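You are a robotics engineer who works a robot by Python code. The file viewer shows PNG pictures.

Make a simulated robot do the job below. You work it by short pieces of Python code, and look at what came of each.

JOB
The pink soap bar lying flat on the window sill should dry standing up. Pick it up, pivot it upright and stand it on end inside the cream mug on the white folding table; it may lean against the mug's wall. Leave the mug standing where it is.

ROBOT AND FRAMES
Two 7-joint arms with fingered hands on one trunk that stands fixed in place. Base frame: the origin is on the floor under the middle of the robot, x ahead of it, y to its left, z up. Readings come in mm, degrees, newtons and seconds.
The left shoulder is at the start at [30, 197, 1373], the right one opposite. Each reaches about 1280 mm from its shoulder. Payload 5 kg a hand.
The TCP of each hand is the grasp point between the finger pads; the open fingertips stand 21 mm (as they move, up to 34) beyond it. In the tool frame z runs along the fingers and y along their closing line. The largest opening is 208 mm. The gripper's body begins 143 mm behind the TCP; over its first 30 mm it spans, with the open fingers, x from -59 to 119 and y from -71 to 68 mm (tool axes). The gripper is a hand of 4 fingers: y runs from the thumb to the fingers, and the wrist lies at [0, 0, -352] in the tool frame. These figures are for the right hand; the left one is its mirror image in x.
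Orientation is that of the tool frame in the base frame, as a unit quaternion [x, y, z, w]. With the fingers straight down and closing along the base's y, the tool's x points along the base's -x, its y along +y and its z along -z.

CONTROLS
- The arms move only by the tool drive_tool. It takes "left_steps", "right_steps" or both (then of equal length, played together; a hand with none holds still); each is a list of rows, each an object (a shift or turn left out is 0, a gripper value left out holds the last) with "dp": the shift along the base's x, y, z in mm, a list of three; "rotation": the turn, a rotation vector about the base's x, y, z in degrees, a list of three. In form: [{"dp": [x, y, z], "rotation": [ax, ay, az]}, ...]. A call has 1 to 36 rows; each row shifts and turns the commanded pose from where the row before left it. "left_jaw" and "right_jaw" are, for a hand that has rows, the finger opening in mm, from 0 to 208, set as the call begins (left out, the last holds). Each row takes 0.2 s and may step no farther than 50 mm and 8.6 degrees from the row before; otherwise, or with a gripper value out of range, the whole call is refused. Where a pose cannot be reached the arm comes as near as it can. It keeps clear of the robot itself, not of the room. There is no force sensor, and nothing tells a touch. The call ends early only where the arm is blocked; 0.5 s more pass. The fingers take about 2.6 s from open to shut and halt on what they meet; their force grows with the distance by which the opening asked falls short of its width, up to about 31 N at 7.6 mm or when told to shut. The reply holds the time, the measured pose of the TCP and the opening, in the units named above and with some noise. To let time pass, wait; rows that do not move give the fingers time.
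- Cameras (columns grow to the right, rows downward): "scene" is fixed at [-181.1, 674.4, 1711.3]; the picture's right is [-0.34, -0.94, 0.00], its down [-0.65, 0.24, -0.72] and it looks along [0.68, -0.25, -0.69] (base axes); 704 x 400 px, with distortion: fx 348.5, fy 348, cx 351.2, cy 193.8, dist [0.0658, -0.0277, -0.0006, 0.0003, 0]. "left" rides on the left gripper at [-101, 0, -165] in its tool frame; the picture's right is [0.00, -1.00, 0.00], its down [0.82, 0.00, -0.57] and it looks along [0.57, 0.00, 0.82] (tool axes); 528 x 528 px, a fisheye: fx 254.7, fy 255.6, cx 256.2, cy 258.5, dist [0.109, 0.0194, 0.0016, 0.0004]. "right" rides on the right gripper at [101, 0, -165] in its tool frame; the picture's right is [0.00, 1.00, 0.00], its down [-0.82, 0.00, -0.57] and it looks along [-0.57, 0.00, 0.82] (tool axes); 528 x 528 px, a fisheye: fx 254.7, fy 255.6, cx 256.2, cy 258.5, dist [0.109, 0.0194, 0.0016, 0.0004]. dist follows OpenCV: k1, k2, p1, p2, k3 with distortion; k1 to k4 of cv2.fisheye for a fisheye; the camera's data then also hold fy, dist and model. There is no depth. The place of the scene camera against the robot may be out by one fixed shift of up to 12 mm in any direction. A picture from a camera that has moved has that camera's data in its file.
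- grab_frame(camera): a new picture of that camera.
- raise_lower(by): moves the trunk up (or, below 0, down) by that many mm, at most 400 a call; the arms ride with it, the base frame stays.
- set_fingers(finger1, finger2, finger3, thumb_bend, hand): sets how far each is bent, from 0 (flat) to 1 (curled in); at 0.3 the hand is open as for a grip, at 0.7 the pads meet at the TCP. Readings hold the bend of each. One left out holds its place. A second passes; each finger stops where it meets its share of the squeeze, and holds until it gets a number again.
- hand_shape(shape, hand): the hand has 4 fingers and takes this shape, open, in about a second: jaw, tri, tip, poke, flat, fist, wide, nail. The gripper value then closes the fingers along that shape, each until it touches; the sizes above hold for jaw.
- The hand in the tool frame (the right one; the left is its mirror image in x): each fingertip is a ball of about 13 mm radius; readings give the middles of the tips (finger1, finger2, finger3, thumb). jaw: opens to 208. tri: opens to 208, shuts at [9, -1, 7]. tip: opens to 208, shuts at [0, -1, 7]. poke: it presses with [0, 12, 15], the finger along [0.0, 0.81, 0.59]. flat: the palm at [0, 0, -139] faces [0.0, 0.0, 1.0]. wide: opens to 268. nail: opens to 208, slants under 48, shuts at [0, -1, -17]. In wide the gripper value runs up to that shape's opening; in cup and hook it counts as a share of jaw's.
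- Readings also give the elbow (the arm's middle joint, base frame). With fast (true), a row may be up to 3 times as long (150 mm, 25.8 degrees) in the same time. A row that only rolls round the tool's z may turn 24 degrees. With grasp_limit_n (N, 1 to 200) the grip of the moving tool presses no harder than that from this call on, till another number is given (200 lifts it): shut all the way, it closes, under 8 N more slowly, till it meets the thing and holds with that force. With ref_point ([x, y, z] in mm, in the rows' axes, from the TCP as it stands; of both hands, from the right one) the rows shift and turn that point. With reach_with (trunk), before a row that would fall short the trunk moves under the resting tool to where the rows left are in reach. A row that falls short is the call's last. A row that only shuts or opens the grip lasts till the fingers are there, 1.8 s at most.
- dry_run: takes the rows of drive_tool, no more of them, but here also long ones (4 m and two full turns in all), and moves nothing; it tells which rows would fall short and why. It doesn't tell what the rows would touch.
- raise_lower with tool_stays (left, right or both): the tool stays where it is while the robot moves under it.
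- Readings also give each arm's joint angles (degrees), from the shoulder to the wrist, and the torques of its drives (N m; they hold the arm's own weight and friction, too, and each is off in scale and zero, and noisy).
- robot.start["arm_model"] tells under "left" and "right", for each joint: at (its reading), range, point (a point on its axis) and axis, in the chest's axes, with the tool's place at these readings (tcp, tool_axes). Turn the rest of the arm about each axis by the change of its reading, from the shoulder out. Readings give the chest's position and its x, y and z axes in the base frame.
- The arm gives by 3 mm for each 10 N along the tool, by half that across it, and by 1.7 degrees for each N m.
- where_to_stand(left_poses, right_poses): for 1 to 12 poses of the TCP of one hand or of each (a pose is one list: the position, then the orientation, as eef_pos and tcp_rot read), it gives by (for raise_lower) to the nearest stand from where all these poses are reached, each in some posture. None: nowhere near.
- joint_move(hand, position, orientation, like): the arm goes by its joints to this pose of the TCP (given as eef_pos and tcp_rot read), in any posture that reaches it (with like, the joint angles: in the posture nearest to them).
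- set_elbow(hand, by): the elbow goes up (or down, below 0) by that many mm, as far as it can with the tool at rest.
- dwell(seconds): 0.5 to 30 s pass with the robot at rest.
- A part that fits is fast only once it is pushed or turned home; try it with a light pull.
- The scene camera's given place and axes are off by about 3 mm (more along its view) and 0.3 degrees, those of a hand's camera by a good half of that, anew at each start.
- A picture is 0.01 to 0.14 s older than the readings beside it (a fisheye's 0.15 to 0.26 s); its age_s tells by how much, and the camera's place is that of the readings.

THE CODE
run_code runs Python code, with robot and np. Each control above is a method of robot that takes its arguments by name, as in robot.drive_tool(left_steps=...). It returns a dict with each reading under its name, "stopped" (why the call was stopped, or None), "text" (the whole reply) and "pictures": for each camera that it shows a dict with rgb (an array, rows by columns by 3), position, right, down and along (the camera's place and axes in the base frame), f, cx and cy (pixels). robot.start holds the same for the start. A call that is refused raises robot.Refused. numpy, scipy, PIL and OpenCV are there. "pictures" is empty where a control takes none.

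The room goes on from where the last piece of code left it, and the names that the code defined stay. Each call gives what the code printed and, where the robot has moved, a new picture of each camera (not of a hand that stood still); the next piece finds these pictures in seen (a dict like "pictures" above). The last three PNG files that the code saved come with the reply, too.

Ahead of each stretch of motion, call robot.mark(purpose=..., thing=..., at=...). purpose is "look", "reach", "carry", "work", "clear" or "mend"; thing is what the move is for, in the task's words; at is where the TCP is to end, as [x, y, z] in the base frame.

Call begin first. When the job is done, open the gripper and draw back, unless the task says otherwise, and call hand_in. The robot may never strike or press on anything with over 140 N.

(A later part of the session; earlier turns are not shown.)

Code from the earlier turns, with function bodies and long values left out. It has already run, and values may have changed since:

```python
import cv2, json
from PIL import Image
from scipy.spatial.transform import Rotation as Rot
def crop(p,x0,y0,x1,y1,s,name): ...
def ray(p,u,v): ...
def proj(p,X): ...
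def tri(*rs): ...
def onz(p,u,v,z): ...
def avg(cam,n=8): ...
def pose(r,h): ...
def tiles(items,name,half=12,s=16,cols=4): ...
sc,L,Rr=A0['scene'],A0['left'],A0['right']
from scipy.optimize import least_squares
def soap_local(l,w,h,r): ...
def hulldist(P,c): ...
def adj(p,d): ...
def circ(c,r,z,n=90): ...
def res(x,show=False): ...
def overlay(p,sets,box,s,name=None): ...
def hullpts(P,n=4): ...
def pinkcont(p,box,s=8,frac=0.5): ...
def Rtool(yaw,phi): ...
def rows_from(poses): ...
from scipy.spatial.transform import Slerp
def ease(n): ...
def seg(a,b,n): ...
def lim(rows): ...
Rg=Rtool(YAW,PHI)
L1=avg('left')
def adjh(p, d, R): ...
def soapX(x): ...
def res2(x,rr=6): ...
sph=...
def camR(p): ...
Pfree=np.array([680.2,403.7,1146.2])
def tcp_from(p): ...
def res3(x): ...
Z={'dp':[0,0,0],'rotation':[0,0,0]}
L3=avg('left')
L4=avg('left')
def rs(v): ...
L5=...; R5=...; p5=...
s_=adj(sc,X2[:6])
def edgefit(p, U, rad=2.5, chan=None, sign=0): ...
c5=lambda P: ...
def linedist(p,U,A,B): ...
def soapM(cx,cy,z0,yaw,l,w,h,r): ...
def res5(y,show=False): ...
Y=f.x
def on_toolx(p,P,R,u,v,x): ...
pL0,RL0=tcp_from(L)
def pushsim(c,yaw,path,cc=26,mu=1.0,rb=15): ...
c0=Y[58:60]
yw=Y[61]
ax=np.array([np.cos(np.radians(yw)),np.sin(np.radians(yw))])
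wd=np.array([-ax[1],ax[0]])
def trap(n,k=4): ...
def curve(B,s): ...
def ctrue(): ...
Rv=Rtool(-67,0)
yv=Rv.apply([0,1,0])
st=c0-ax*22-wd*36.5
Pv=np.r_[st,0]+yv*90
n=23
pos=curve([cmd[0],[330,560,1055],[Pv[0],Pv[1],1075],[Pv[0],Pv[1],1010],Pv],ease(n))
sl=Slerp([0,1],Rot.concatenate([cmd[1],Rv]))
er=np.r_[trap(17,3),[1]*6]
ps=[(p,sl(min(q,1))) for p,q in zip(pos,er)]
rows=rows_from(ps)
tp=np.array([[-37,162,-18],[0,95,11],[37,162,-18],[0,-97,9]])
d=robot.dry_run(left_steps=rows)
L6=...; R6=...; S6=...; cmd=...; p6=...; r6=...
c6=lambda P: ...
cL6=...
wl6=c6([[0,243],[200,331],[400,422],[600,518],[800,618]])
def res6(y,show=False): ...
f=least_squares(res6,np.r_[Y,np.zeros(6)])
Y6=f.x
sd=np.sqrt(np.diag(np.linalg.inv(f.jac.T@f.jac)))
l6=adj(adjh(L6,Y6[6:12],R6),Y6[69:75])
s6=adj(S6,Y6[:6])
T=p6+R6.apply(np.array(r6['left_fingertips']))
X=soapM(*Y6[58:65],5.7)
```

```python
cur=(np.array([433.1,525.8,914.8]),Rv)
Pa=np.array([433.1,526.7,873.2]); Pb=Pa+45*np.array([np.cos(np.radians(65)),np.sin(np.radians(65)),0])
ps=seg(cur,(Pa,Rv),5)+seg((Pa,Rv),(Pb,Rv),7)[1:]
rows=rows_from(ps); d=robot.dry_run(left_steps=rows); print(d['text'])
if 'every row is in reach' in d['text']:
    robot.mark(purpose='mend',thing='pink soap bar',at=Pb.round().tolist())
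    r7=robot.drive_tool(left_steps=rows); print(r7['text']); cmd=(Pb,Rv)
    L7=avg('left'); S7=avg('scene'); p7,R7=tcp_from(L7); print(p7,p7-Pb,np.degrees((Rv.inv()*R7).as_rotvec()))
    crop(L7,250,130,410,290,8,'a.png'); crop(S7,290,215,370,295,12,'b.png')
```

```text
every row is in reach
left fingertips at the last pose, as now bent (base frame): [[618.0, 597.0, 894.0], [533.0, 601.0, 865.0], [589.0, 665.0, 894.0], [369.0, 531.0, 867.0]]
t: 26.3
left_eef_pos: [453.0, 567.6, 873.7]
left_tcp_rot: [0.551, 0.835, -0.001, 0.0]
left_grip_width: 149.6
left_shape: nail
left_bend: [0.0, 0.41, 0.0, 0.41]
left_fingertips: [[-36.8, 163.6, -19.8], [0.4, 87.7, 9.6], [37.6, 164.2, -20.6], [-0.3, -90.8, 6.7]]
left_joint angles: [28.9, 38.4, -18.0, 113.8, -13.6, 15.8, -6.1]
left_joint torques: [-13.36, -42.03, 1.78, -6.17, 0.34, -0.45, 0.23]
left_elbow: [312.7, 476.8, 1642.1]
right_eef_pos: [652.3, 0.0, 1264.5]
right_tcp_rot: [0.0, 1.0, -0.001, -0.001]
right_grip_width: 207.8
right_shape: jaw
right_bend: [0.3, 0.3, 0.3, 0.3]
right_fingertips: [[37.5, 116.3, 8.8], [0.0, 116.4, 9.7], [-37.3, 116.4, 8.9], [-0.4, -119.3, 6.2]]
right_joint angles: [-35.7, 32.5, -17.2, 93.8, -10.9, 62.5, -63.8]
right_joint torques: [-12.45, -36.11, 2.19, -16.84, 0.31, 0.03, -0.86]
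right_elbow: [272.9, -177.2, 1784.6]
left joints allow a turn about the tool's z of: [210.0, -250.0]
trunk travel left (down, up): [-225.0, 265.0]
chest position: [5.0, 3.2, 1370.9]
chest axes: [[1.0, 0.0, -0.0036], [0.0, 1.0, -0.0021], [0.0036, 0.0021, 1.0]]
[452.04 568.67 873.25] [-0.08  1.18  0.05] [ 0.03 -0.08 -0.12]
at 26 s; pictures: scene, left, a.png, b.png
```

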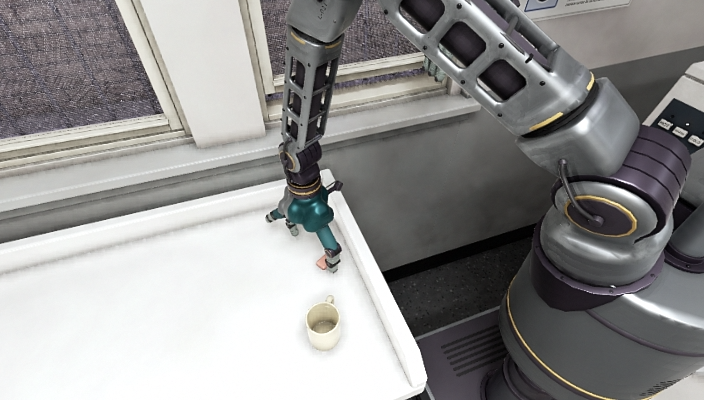

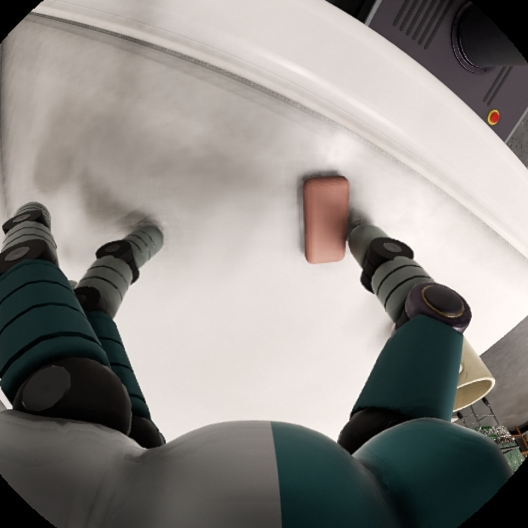

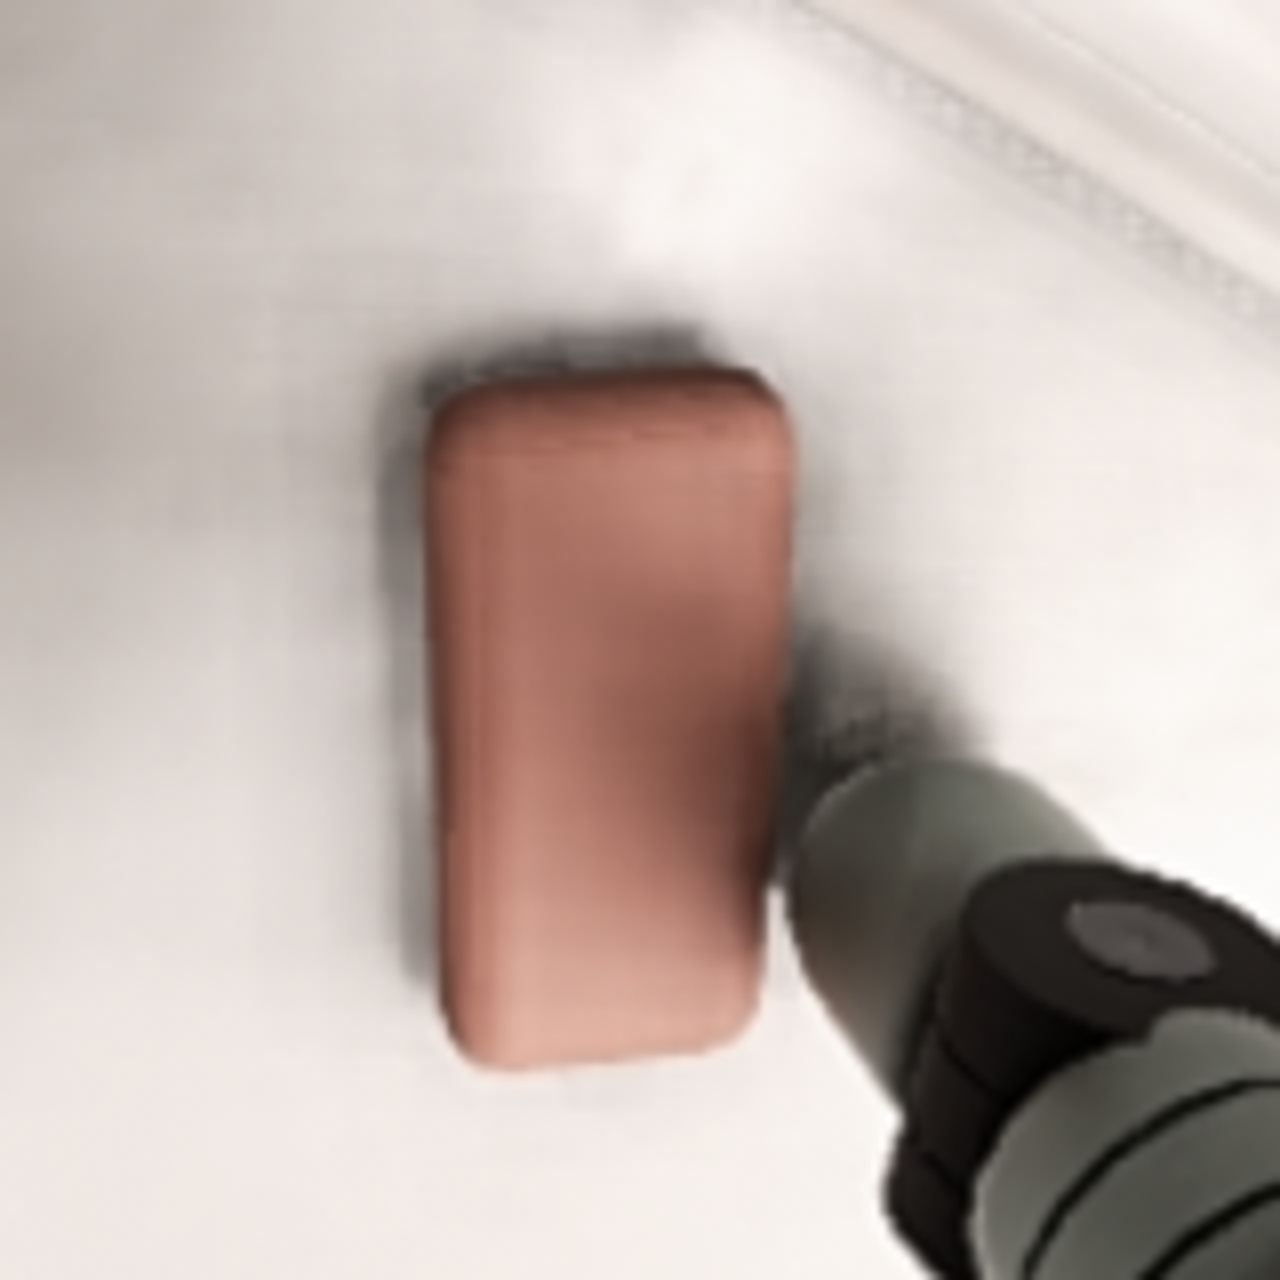

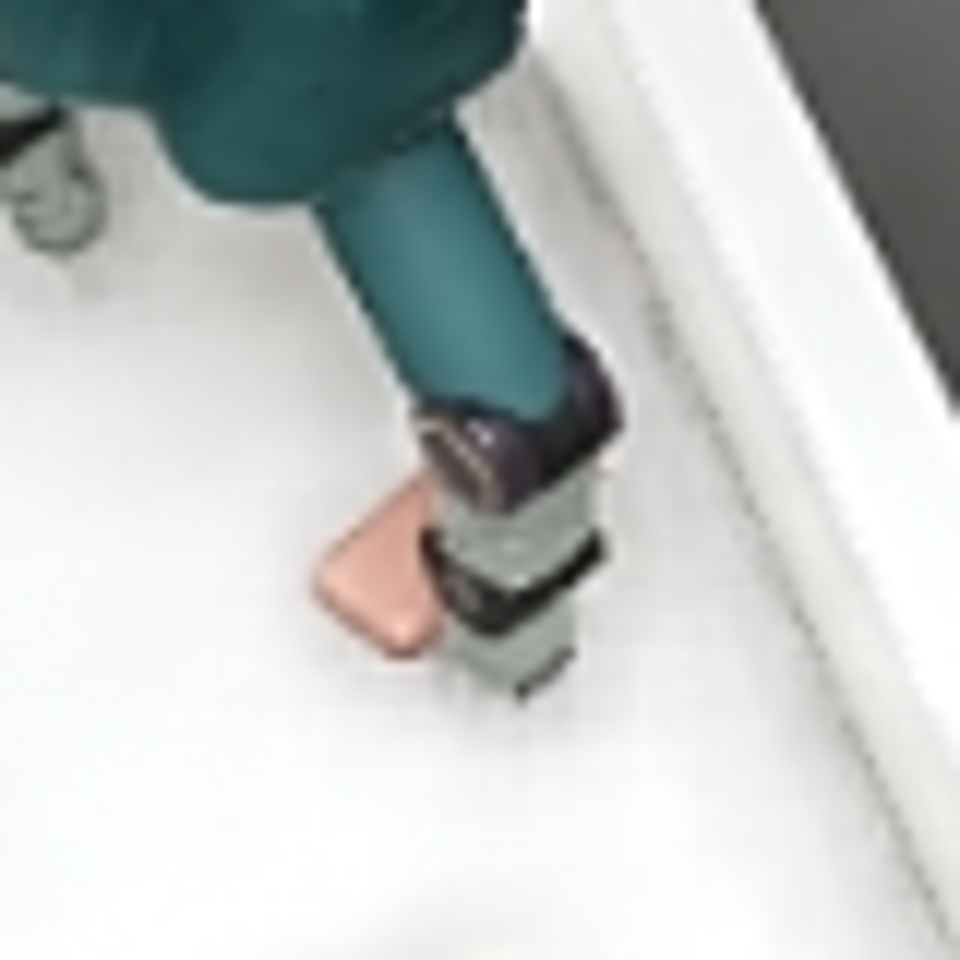

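```python
CAM=Y6[6:12].copy()
def hcam(p):
    P,R=tcp_from(p); q=adjh(p,CAM,R); return q,P,R
l7,p7,R7=hcam(L7)
cL7=np.array([[425,450],[440,410],[480,383],[600,374],[740,367],[775,390],[795,440],[790,620],[772,860],[760,1000],[735,1042],[620,1060],[500,1072],[460,1055],[443,1000],[436,750]])/8-.5+[250,130]
s7=adj(S7,Y6[:6]); cS7=np.array([[415,482],[360,535],[315,580],[350,622],[400,658],[432,643]])/12-.5+[290,215]
def rs(v):
    X=soapM(v[0],v[1],v[2],v[3],73.4,33.8,16,5.7); return np.r_[hulldist(proj(l7,X),cL7)/.5,hulldist(proj(s7,X),cS7)/.8,(v[2]-847.1)/1.5]
f=least_squares(rs,[404,527,847,-65]); print(f.x,f.fun.round(1)); sv=f.x
ax=np.array([np.cos(np.radians(sv[3])),np.sin(np.radians(sv[3])),0]); pin=np.r_[sv[:2],873.2]-ax*(36.7-12)
cur=(np.array([452.4,567.8,873.4]),Rv); Rn=Rtool(sv[3],0); print(pin,pin-cur[0],Rv.inv().apply(pin-cur[0]))
s=np.r_[0,np.cumsum([12,14,13,10,6,3])]/58; sl=Slerp([0,1],Rot.concatenate([Rv,Rn]))
rows=rows_from([(cur[0]+(pin-cur[0])*q,sl(min(q,1))) for q in s])+[Z]
d=robot.dry_run(left_steps=rows); print(d['text'])
if 'every row is in reach' in d['text']:
    robot.mark(purpose='reach',thing='pink soap bar',at=pin.round().tolist())
    r8=robot.drive_tool(left_steps=rows,left_jaw=47); print(r8['text']); cmd=(pin,Rn)
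    L8=avg('left'); S8=avg('scene'); l8,p8,R8=hcam(L8); print(p8,p8-pin,np.degrees((Rn.inv()*R8).as_rotvec()))
    T=p8+R8.apply(np.array(r8['left_fingertips'])); X=soapM(*sv,73.4,33.8,16,5.7)
    overlay(l8,[(hullpts(proj(l8,X)),'blue'),(hullpts(proj(l8,T[1]+13*sph)),'red'),(hullpts(proj(l8,T[3]+15*sph)),'red')],(160,150,350,300),8,'a.png'); crop(S8,290,215,370,295,12,'b.png')
```

```text
[405.51 535.   849.21 -59.31] [ 0.7 -0.5  0.3  0.1 -0.1  0.3 -0.6  1.2  0.8  0.1 -0.3  0.  -0.1  0.8  0.5  0.2 -0.7 -0.7  0.  -0.3 -0.3 -0.3  1.4]
[392.9  556.24 873.2 ] [-59.5  -11.56  -0.2 ] [ 12.61 -59.28   0.2 ]
every row is in reach
left fingertips at the last pose, as now bent (base frame): [[553.0, 607.0, 894.0], [469.0, 600.0, 865.0], [515.0, 671.0, 894.0], [315.0, 509.0, 867.0]]
t: 28.2
left_eef_pos: [393.3, 555.3, 872.6]
left_tcp_rot: [0.496, 0.869, 0.001, 0.002]
left_grip_width: 54.1
left_shape: nail
left_bend: [0.0, 0.66, 0.0, 0.49]
left_fingertips: [[-36.8, 163.6, -19.8], [-0.2, 34.9, -15.6], [37.6, 164.2, -20.6], [-0.3, -43.7, -8.3]]
left_joint angles: [29.8, 35.8, -20.5, 121.6, -11.7, 9.7, -3.3]
left_joint torques: [-11.62, -37.68, 1.09, -5.21, 0.48, -0.24, 0.25]
left_elbow: [293.1, 479.5, 1658.7]
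right_eef_pos: [652.4, 0.1, 1264.5]
right_tcp_rot: [0.0, 1.0, -0.001, -0.001]
right_grip_width: 207.8
right_shape: jaw
right_bend: [0.3, 0.3, 0.3, 0.3]
right_fingertips: [[37.5, 116.3, 8.8], [0.0, 116.4, 9.7], [-37.3, 116.4, 8.9], [-0.4, -119.3, 6.2]]
right_joint angles: [-35.7, 32.5, -17.2, 93.7, -10.9, 62.5, -63.8]
right_joint torques: [-12.98, -36.31, 2.59, -15.79, 0.27, 0.08, -0.94]
right_elbow: [273.8, -175.3, 1784.5]
left joints allow a turn about the tool's z of: [220.0, -250.0]
trunk travel left (down, up): [-225.0, 265.0]
chest position: [4.8, 3.1, 1370.9]
chest axes: [[1.0, 0.0, -0.0035], [0.0, 1.0, -0.002], [0.0035, 0.002, 1.0]]
[393.26 557.1  873.64] [0.36 0.86 0.44] [-0.19 -0.08  0.14]
at 28 s; pictures: scene, left, a.png, b.png
```

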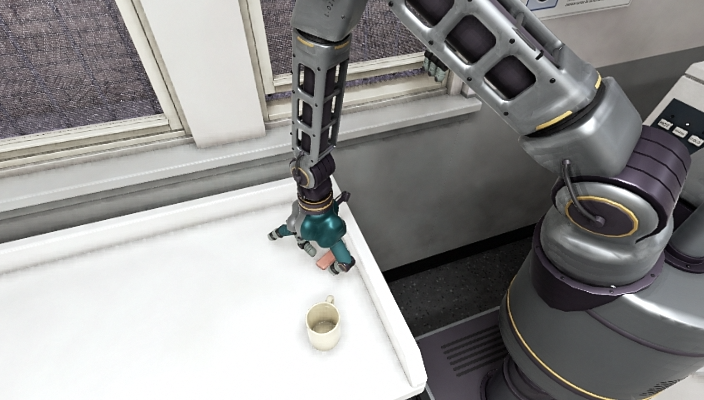

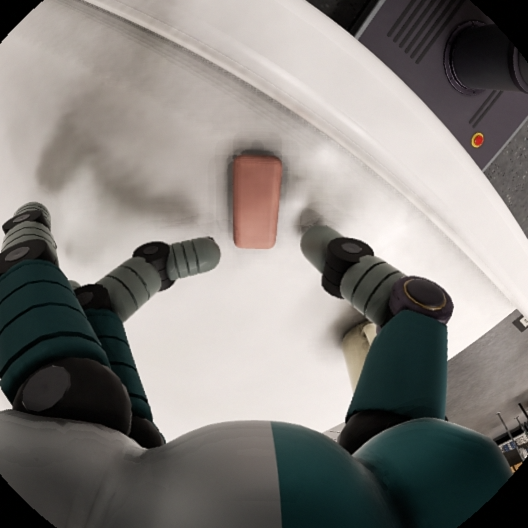

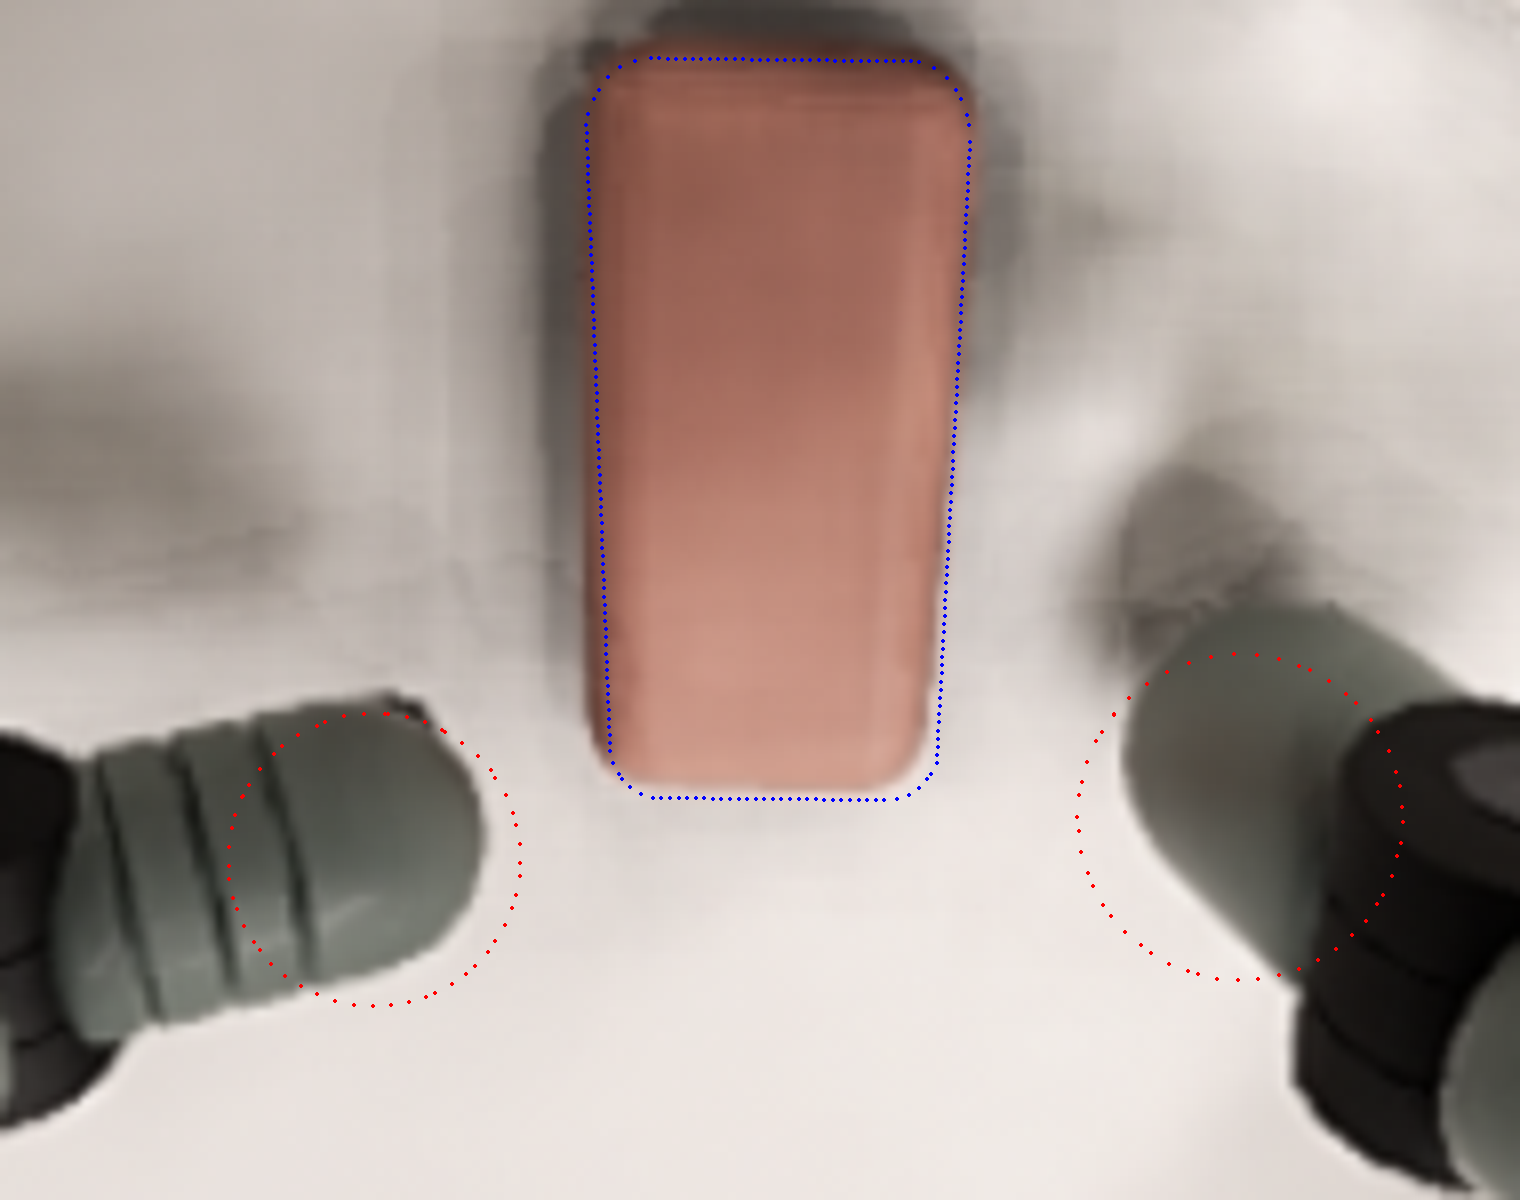

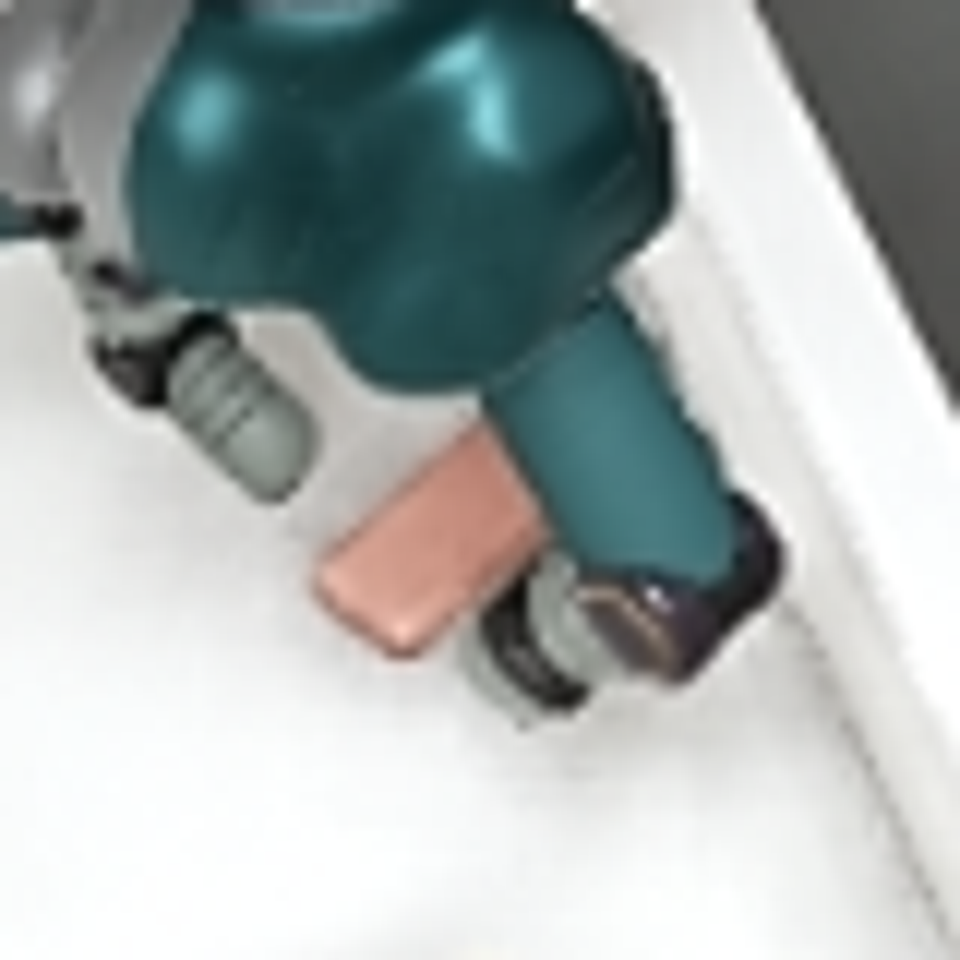

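```python
L9=avg('left'); S9=avg('scene'); l9,p9,R9=hcam(L9); print(p9,L9['age_s'])
print(robot.dry_run(left_steps=[Z])['text'])
overlay(l9,[(hullpts(proj(l9,X)),'blue')],(160,150,350,300),8,'a.png'); crop(S9,290,215,370,295,12,'b.png')
```

```text
[393.26 557.1  873.64] 0.25
every row is in reach
left fingertips at the last pose, as now bent (base frame): [[553.0, 607.0, 894.0], [424.0, 574.0, 888.0], [515.0, 671.0, 894.0], [359.0, 535.0, 886.0]]
at 28 s; pictures: scene, a.png, b.png
```

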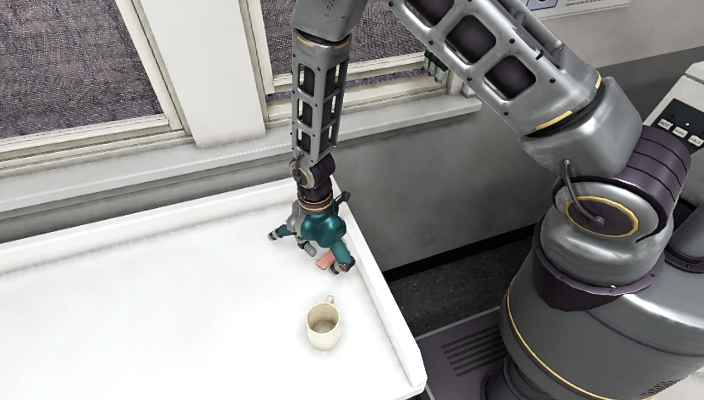

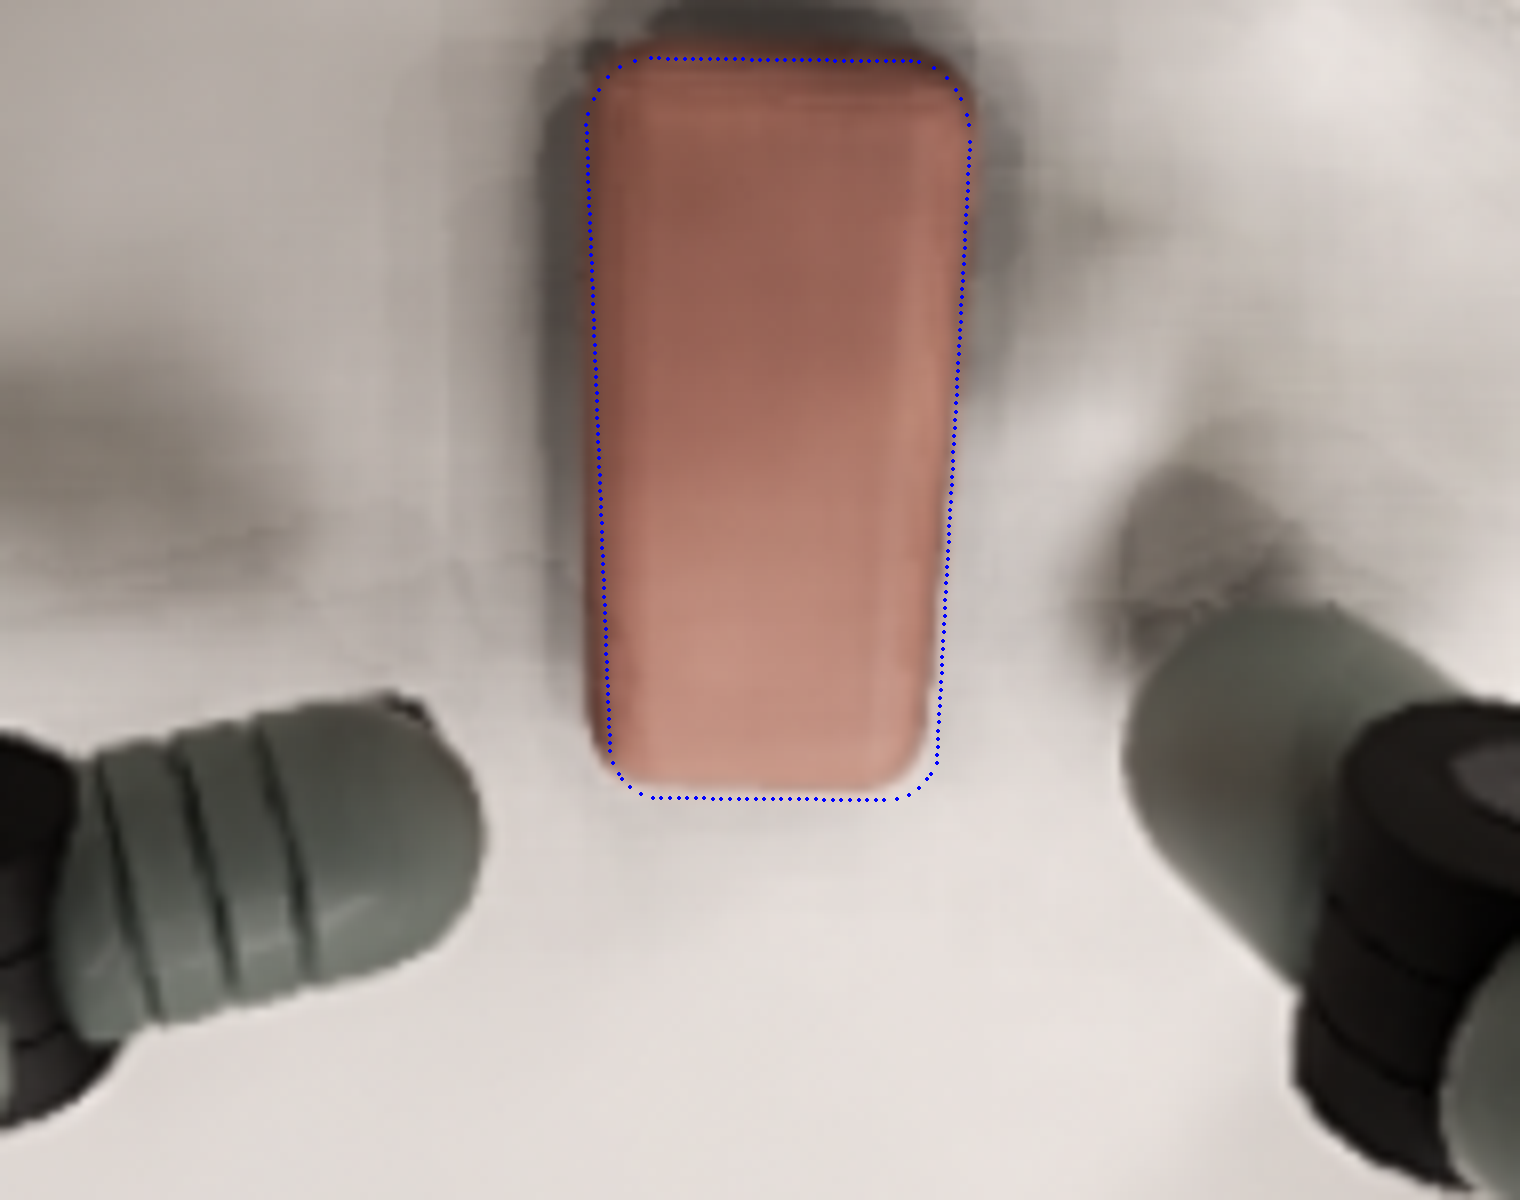

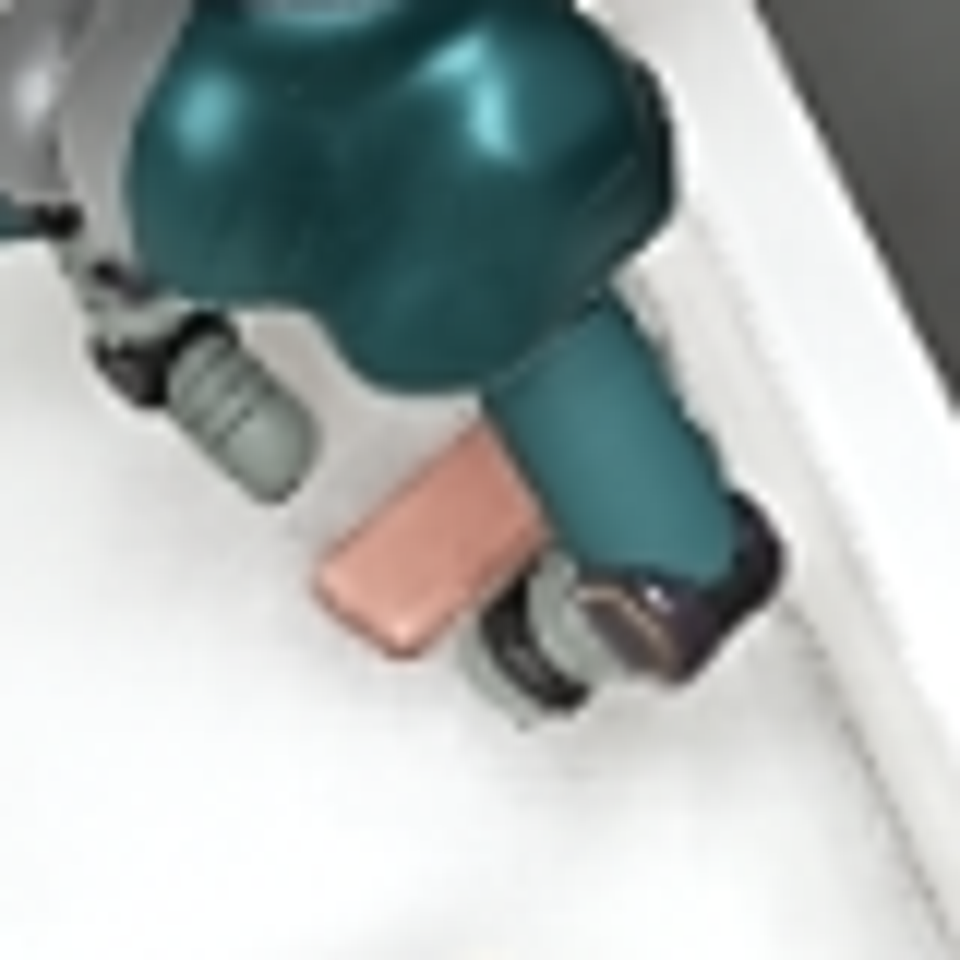

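```python
def ecc(A,B,box,mode=cv2.MOTION_TRANSLATION):
    x0,y0,x1,y1=box; a=cv2.cvtColor(A['rgb'],cv2.COLOR_RGB2GRAY).astype(np.float32); b=cv2.cvtColor(B['rgb'],cv2.COLOR_RGB2GRAY).astype(np.float32)
    W=np.array([[1,0,x0],[0,1,y0]],np.float32)
    cc,W=cv2.findTransformECC(a[y0:y1,x0:x1],b,W,mode,(3,100,1e-6),None,1); return round(cc,3),W[:,2]-[x0,y0]
for nm,box in [('finger DIP',(172,236,196,250)),('finger distal',(200,236,225,255)),('thumb DIP',(314,238,342,252)),('thumb MCP',(385,275,418,300)),('palm',(255,425,300,480))]:
    print(nm,ecc(L3,L4,box))
def prof(p,u0,v0,u1,v1,ax_):
    a=p['rgb'][v0:v1,u0:u1].astype(float); m=(a[...,0]-0.5*(a[...,1]+a[...,2]))/(a.sum(2)/3+10); m=m.mean(ax_); return m
for p in [L3,L4]:
    out=[]
    for (u0,v0,u1,v1,ax_,o) in [(247,168,268,270,1,168),(228,185,288,200,0,228),(228,208,288,220,0,228)]:
        m=prof(p,u0,v0,u1,v1,ax_); xs=np.arange(0,len(m)-1,.02); mi=np.interp(xs,np.arange(len(m)),m); lo=np.median(np.r_[m[:4],m[-4:]]); th=lo+.5*(np.median(m[m>m.max()*.6])-lo); k=xs[mi>th]+o; out+=[round(k[0],2),round(k[-1],2),round(k[-1]-k[0],2)]
    print(out)
Image.fromarray(np.hstack([np.asarray(Image.fromarray(p['rgb']).crop((205,168,315,272)).resize((770,728),Image.BICUBIC)) for p in [L3,L4]])).save('a.png')
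```

```text
finger DIP (0.983, array([-1.06,  0.03]))
finger distal (0.924, array([-0.82,  0.37]))
thumb DIP (0.905, array([-0.99, -0.12]))
thumb MCP (0.973, array([-1.  , -0.18]))
palm (0.998, array([0.14, 1.05]))
[np.float64(176.52), np.float64(260.08), np.float64(83.56), np.float64(236.72), np.float64(278.58), np.float64(41.86), np.float64(236.5), np.float64(280.12), np.float64(43.62)]
[np.float64(177.5), np.float64(259.8), np.float64(82.3), np.float64(237.34), np.float64(277.66), np.float64(40.32), np.float64(237.08), np.float64(279.24), np.float64(42.16)]
at 28 s; pictures: a.png
```

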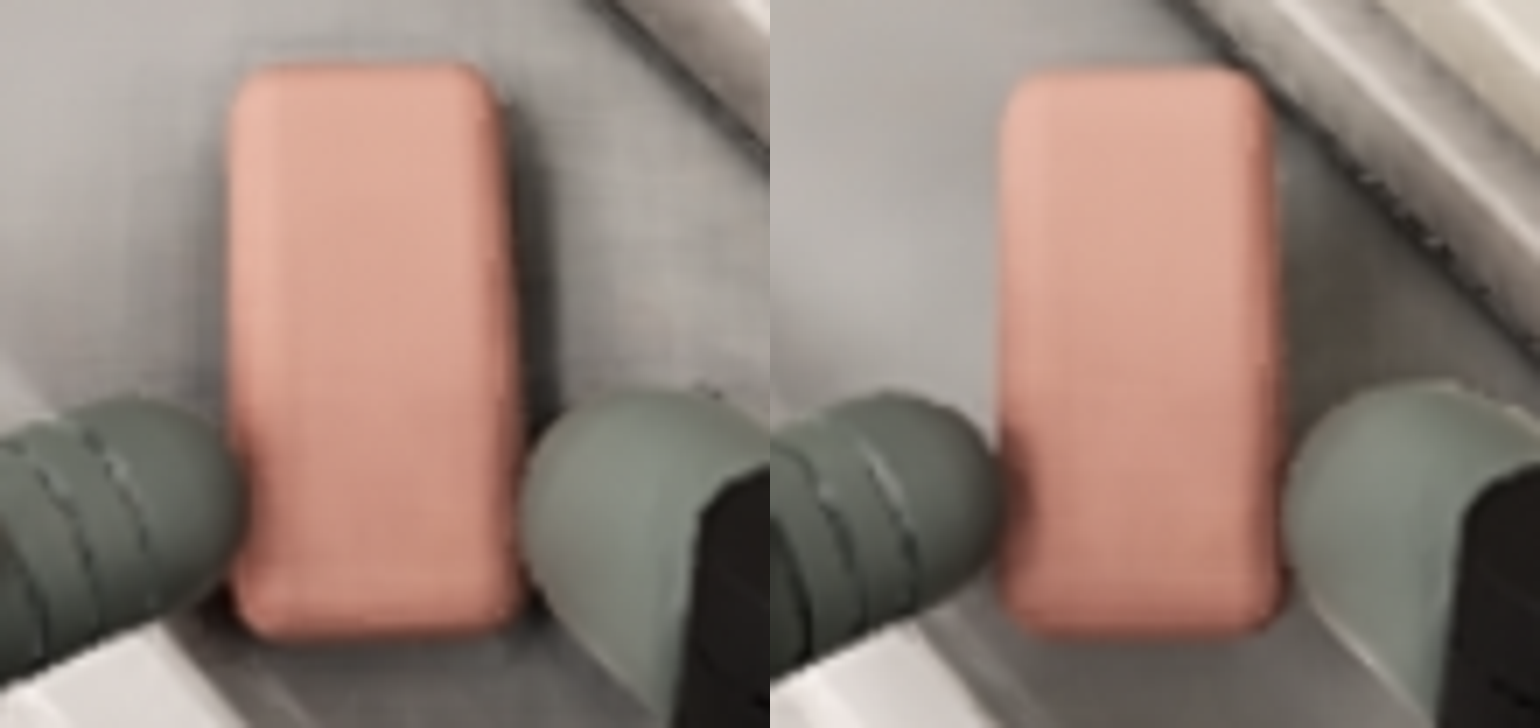

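```python
cL9=np.array([[585,110],[600,68],[650,40],[780,42],[905,46],[955,70],[978,115],[958,400],[935,650],[922,750],[890,786],[770,788],[650,783],[605,760],[588,700],[585,400]])/8-.5+[160,150]
s9=adj(S9,Y6[:6]); cS9=np.array([[480,420],[400,497],[315,580],[350,622],[400,658],[440,635],[490,590],[540,535]])/12-.5+[290,215]
def rs(v):
    X=soapM(v[0],v[1],v[2],v[3],v[4],v[5],v[6],5.7); return np.r_[hulldist(proj(l9,X),cL9)/.5,hulldist(proj(l7,X),cL7)/.5,hulldist(proj(s9,X),cS9)/.8,(v[2]-847.1)/1.7,(v[4]-73.4)/.6,(v[5]-33.8)/.5,(v[6]-16)/1]
f=least_squares(rs,np.r_[sv,73.4,33.8,16]); print(f.x,f.fun.round(1)); sv9=f.x
ax=np.array([np.cos(np.radians(sv9[3])),np.sin(np.radians(sv9[3])),0]); Rn=Rtool(sv9[3],0)
Pn=np.r_[sv9[:2],858.5]-ax*(sv9[4]/2-12)+Rn.apply([0,0.8,0])
cur=(np.array([393.1,556.5,873.3]),cmd[1]); print(Pn,Pn-cur[0])
rows=rows_from(seg(cur,(Pn,Rn),4))
robot.mark(purpose='reach',thing='pink soap bar',at=Pn.round().tolist())
r10=robot.drive_tool(left_steps=rows,left_jaw=42); print(r10['text']); cmd=(Pn,Rn)
L10=avg('left'); S10=avg('scene'); l10,p10,R10=hcam(L10); print(p10,p10-Pn,np.degrees((Rn.inv()*R10).as_rotvec()))
T=p10+R10.apply(np.array(r10['left_fingertips'])); X=soapM(*sv9,5.7); print(T)
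overlay(l10,[(hullpts(proj(l10,X)),'blue'),(hullpts(proj(l10,T[1]+13*sph)),'red'),(hullpts(proj(l10,T[3]+15*sph)),'red')],(160,150,350,300),8,'a.png'); crop(S10,290,225,370,295,14,'b.png')
```

```text
[406.79 533.93 850.91 -60.24  72.8   33.95  15.91] [-0.5  0.5  1.5  2.   1.8  1.2  1.8  1.  -0.3 -1.8 -1.6 -1.1 -1.6 -0.4  2.   1.1  1.  -1.6 -1.9 -1.8 -2.  -1.8 -2.1  0.5  1.1  1.1  1.   1.2  1.5  0.4 -1.2
 -0.8 -1.  -1.3  0.4  0.7  0.8  0.3  0.5  0.   2.2 -1.   0.3 -0.1]
[395.37 555.51 858.5 ] [  2.27  -0.99 -14.8 ]
t: 29.5
left_eef_pos: [394.8, 555.5, 859.8]
left_tcp_rot: [0.503, 0.864, -0.001, 0.001]
left_grip_width: 42.5
left_shape: nail
left_bend: [0.0, 0.67, 0.02, 0.52]
left_fingertips: [[-37.2, 164.4, -19.9], [0.7, 33.2, -15.6], [37.0, 158.0, -14.0], [0.1, -36.3, -17.1]]
left_joint angles: [30.6, 37.6, -19.9, 120.7, -12.0, 9.0, -3.9]
left_joint torques: [-11.96, -38.93, 1.1, -4.46, 0.3, -0.53, 0.35]
left_elbow: [298.8, 485.2, 1646.8]
right_eef_pos: [652.2, -0.2, 1264.7]
right_tcp_rot: [0.0, 1.0, -0.001, -0.001]
right_grip_width: 207.8
right_shape: jaw
right_bend: [0.3, 0.3, 0.3, 0.3]
right_fingertips: [[37.5, 116.3, 8.8], [0.0, 116.4, 9.7], [-37.3, 116.4, 8.9], [-0.4, -119.3, 6.2]]
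right_joint angles: [-35.7, 32.5, -17.2, 93.7, -10.9, 62.5, -63.8]
right_joint torques: [-13.79, -34.55, 2.89, -18.34, 0.28, 0.08, -1.16]
right_elbow: [273.8, -175.3, 1784.5]
left joints allow a turn about the tool's z of: [220.0, -250.0]
trunk travel left (down, up): [-225.0, 265.0]
chest position: [4.7, 3.0, 1370.9]
chest axes: [[1.0, 0.0, -0.0033], [0.0, 1.0, -0.002], [0.0033, 0.002, 1.0]]
[394.07 555.59 859.42] [-1.3   0.08  0.92] [ 0.09 -0.09  0.26]
[[555.48 604.24 879.12]
 [422.63 572.59 874.97]
 [513.36 665.64 873.11]
 [362.44 537.83 876.58]]
at 30 s; pictures: scene, left, a.png, b.png
```

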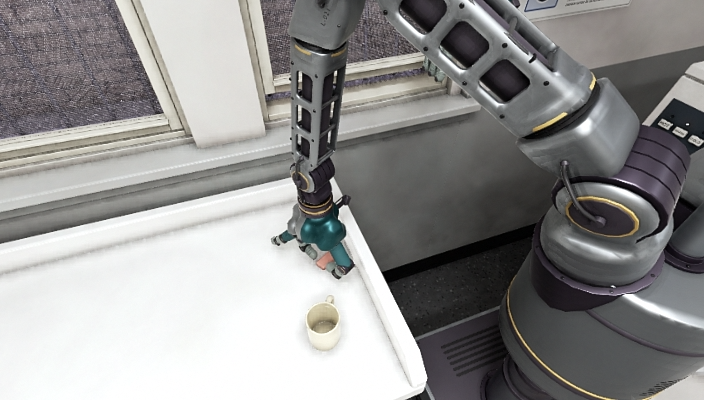

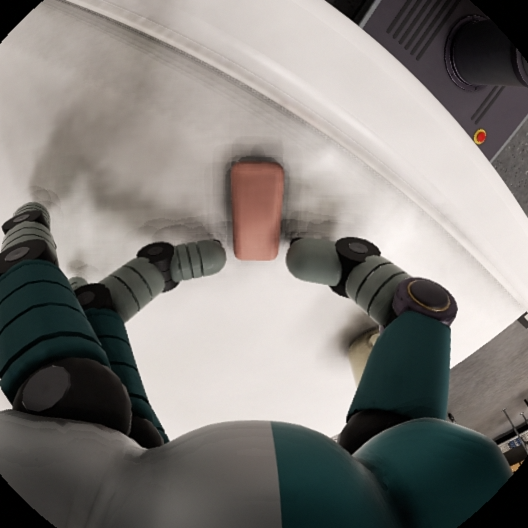

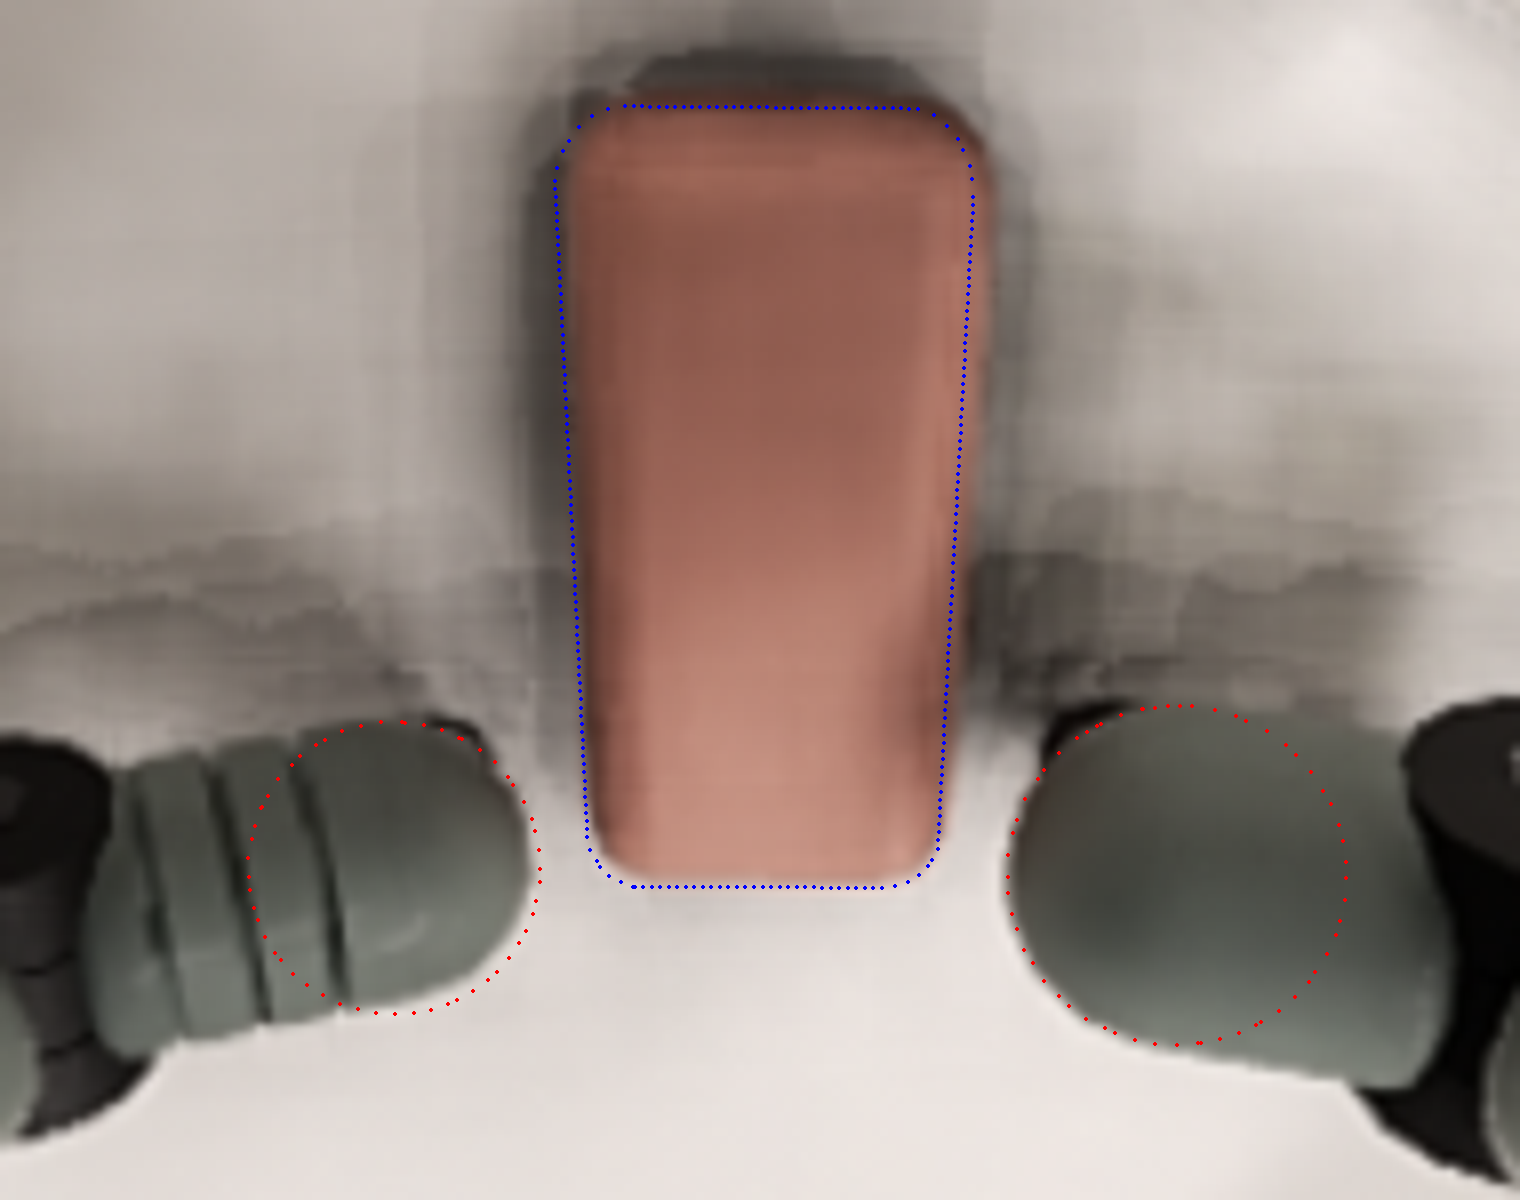

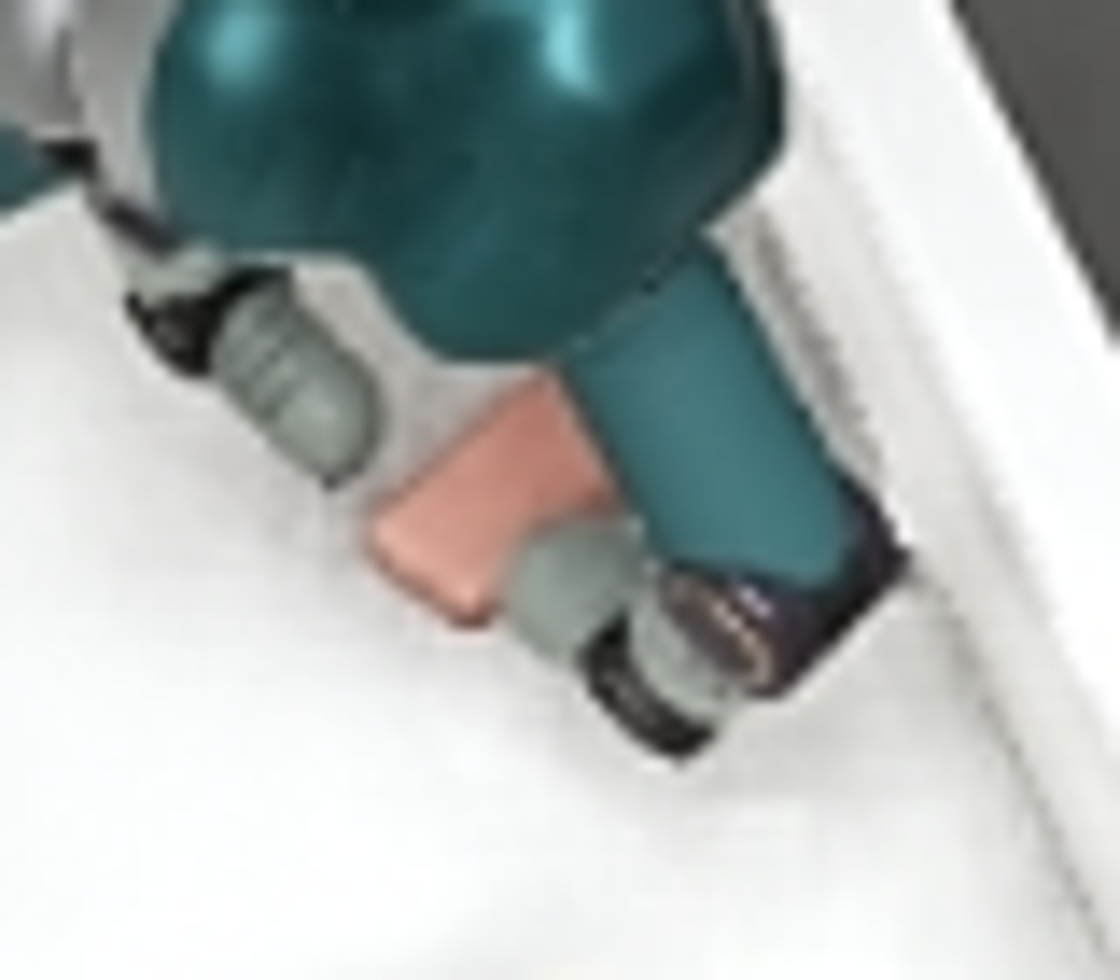

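```python
Pn2=cmd[0]+[0,0,-12.5]
robot.mark(purpose='reach',thing='pink soap bar',at=Pn2.round().tolist())
r11=robot.drive_tool(left_steps=rows_from(seg(cmd,(Pn2,Rn),4))); print(r11['text']); cmd=(Pn2,Rn)
L11=avg('left'); S11=avg('scene'); l11,p11,R11=hcam(L11); print(p11,p11-Pn2,p11-p10,np.degrees((Rn.inv()*R11).as_rotvec()))
T=p11+R11.apply(np.array(r11['left_fingertips'])); print(T)
overlay(l11,[(hullpts(proj(l11,X)),'blue'),(hullpts(proj(l11,T[1]+13*sph)),'red'),(hullpts(proj(l11,T[3]+15*sph)),'red')],(160,150,350,300),8,'a.png')
for nm,box in [('finger DIP',(142,241,172,258)),('thumb DIP',(338,236,376,258)),('palm',(255,425,300,480))]: print(nm,ecc(L10,L11,box))
```

```text
t: 30.8
left_eef_pos: [396.2, 554.9, 845.7]
left_tcp_rot: [0.503, 0.864, 0.0, 0.0]
left_grip_width: 42.8
left_shape: nail
left_bend: [0.0, 0.67, 0.0, 0.52]
left_fingertips: [[-37.2, 164.4, -19.9], [0.7, 33.2, -15.6], [37.4, 163.8, -20.5], [0.2, -35.6, -18.0]]
left_joint angles: [31.1, 39.1, -19.6, 120.0, -11.9, 8.2, -3.9]
left_joint torques: [-11.34, -37.93, 1.16, -3.48, 0.32, -0.5, 0.24]
left_elbow: [310.1, 490.8, 1636.2]
right_eef_pos: [652.1, -0.2, 1264.7]
right_tcp_rot: [0.0, 1.0, -0.001, -0.001]
right_grip_width: 207.8
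right_shape: jaw
right_bend: [0.3, 0.3, 0.3, 0.3]
right_fingertips: [[37.5, 116.3, 8.8], [0.0, 116.4, 9.7], [-37.3, 116.4, 8.9], [-0.4, -119.3, 6.2]]
right_joint angles: [-35.7, 32.5, -17.2, 93.7, -10.9, 62.5, -63.8]
right_joint torques: [-14.07, -34.97, 2.22, -18.41, 0.31, -0.06, -0.83]
right_elbow: [273.8, -175.3, 1784.5]
left joints allow a turn about the tool's z of: [220.0, -250.0]
trunk travel left (down, up): [-225.0, 265.0]
chest position: [4.6, 2.9, 1370.9]
chest axes: [[1.0, 0.0, -0.0032], [0.0, 1.0, -0.0019], [0.0032, 0.0019, 1.0]]
[393.78 554.4  847.69] [-1.59 -1.12  1.69] [ -0.29  -1.19 -11.74] [ 0.18 -0.12  0.12]
[[555.1  603.45 867.15]
 [422.32 571.48 863.18]
 [517.68 667.99 867.6 ]
 [362.77 537.02 865.79]]
finger DIP (0.982, array([-1.07, -0.1 ]))
thumb DIP (0.963, array([-0.8 , -0.41]))
palm (0.999, array([-0.02, -0.02]))
at 31 s; pictures: scene, left, a.png
```

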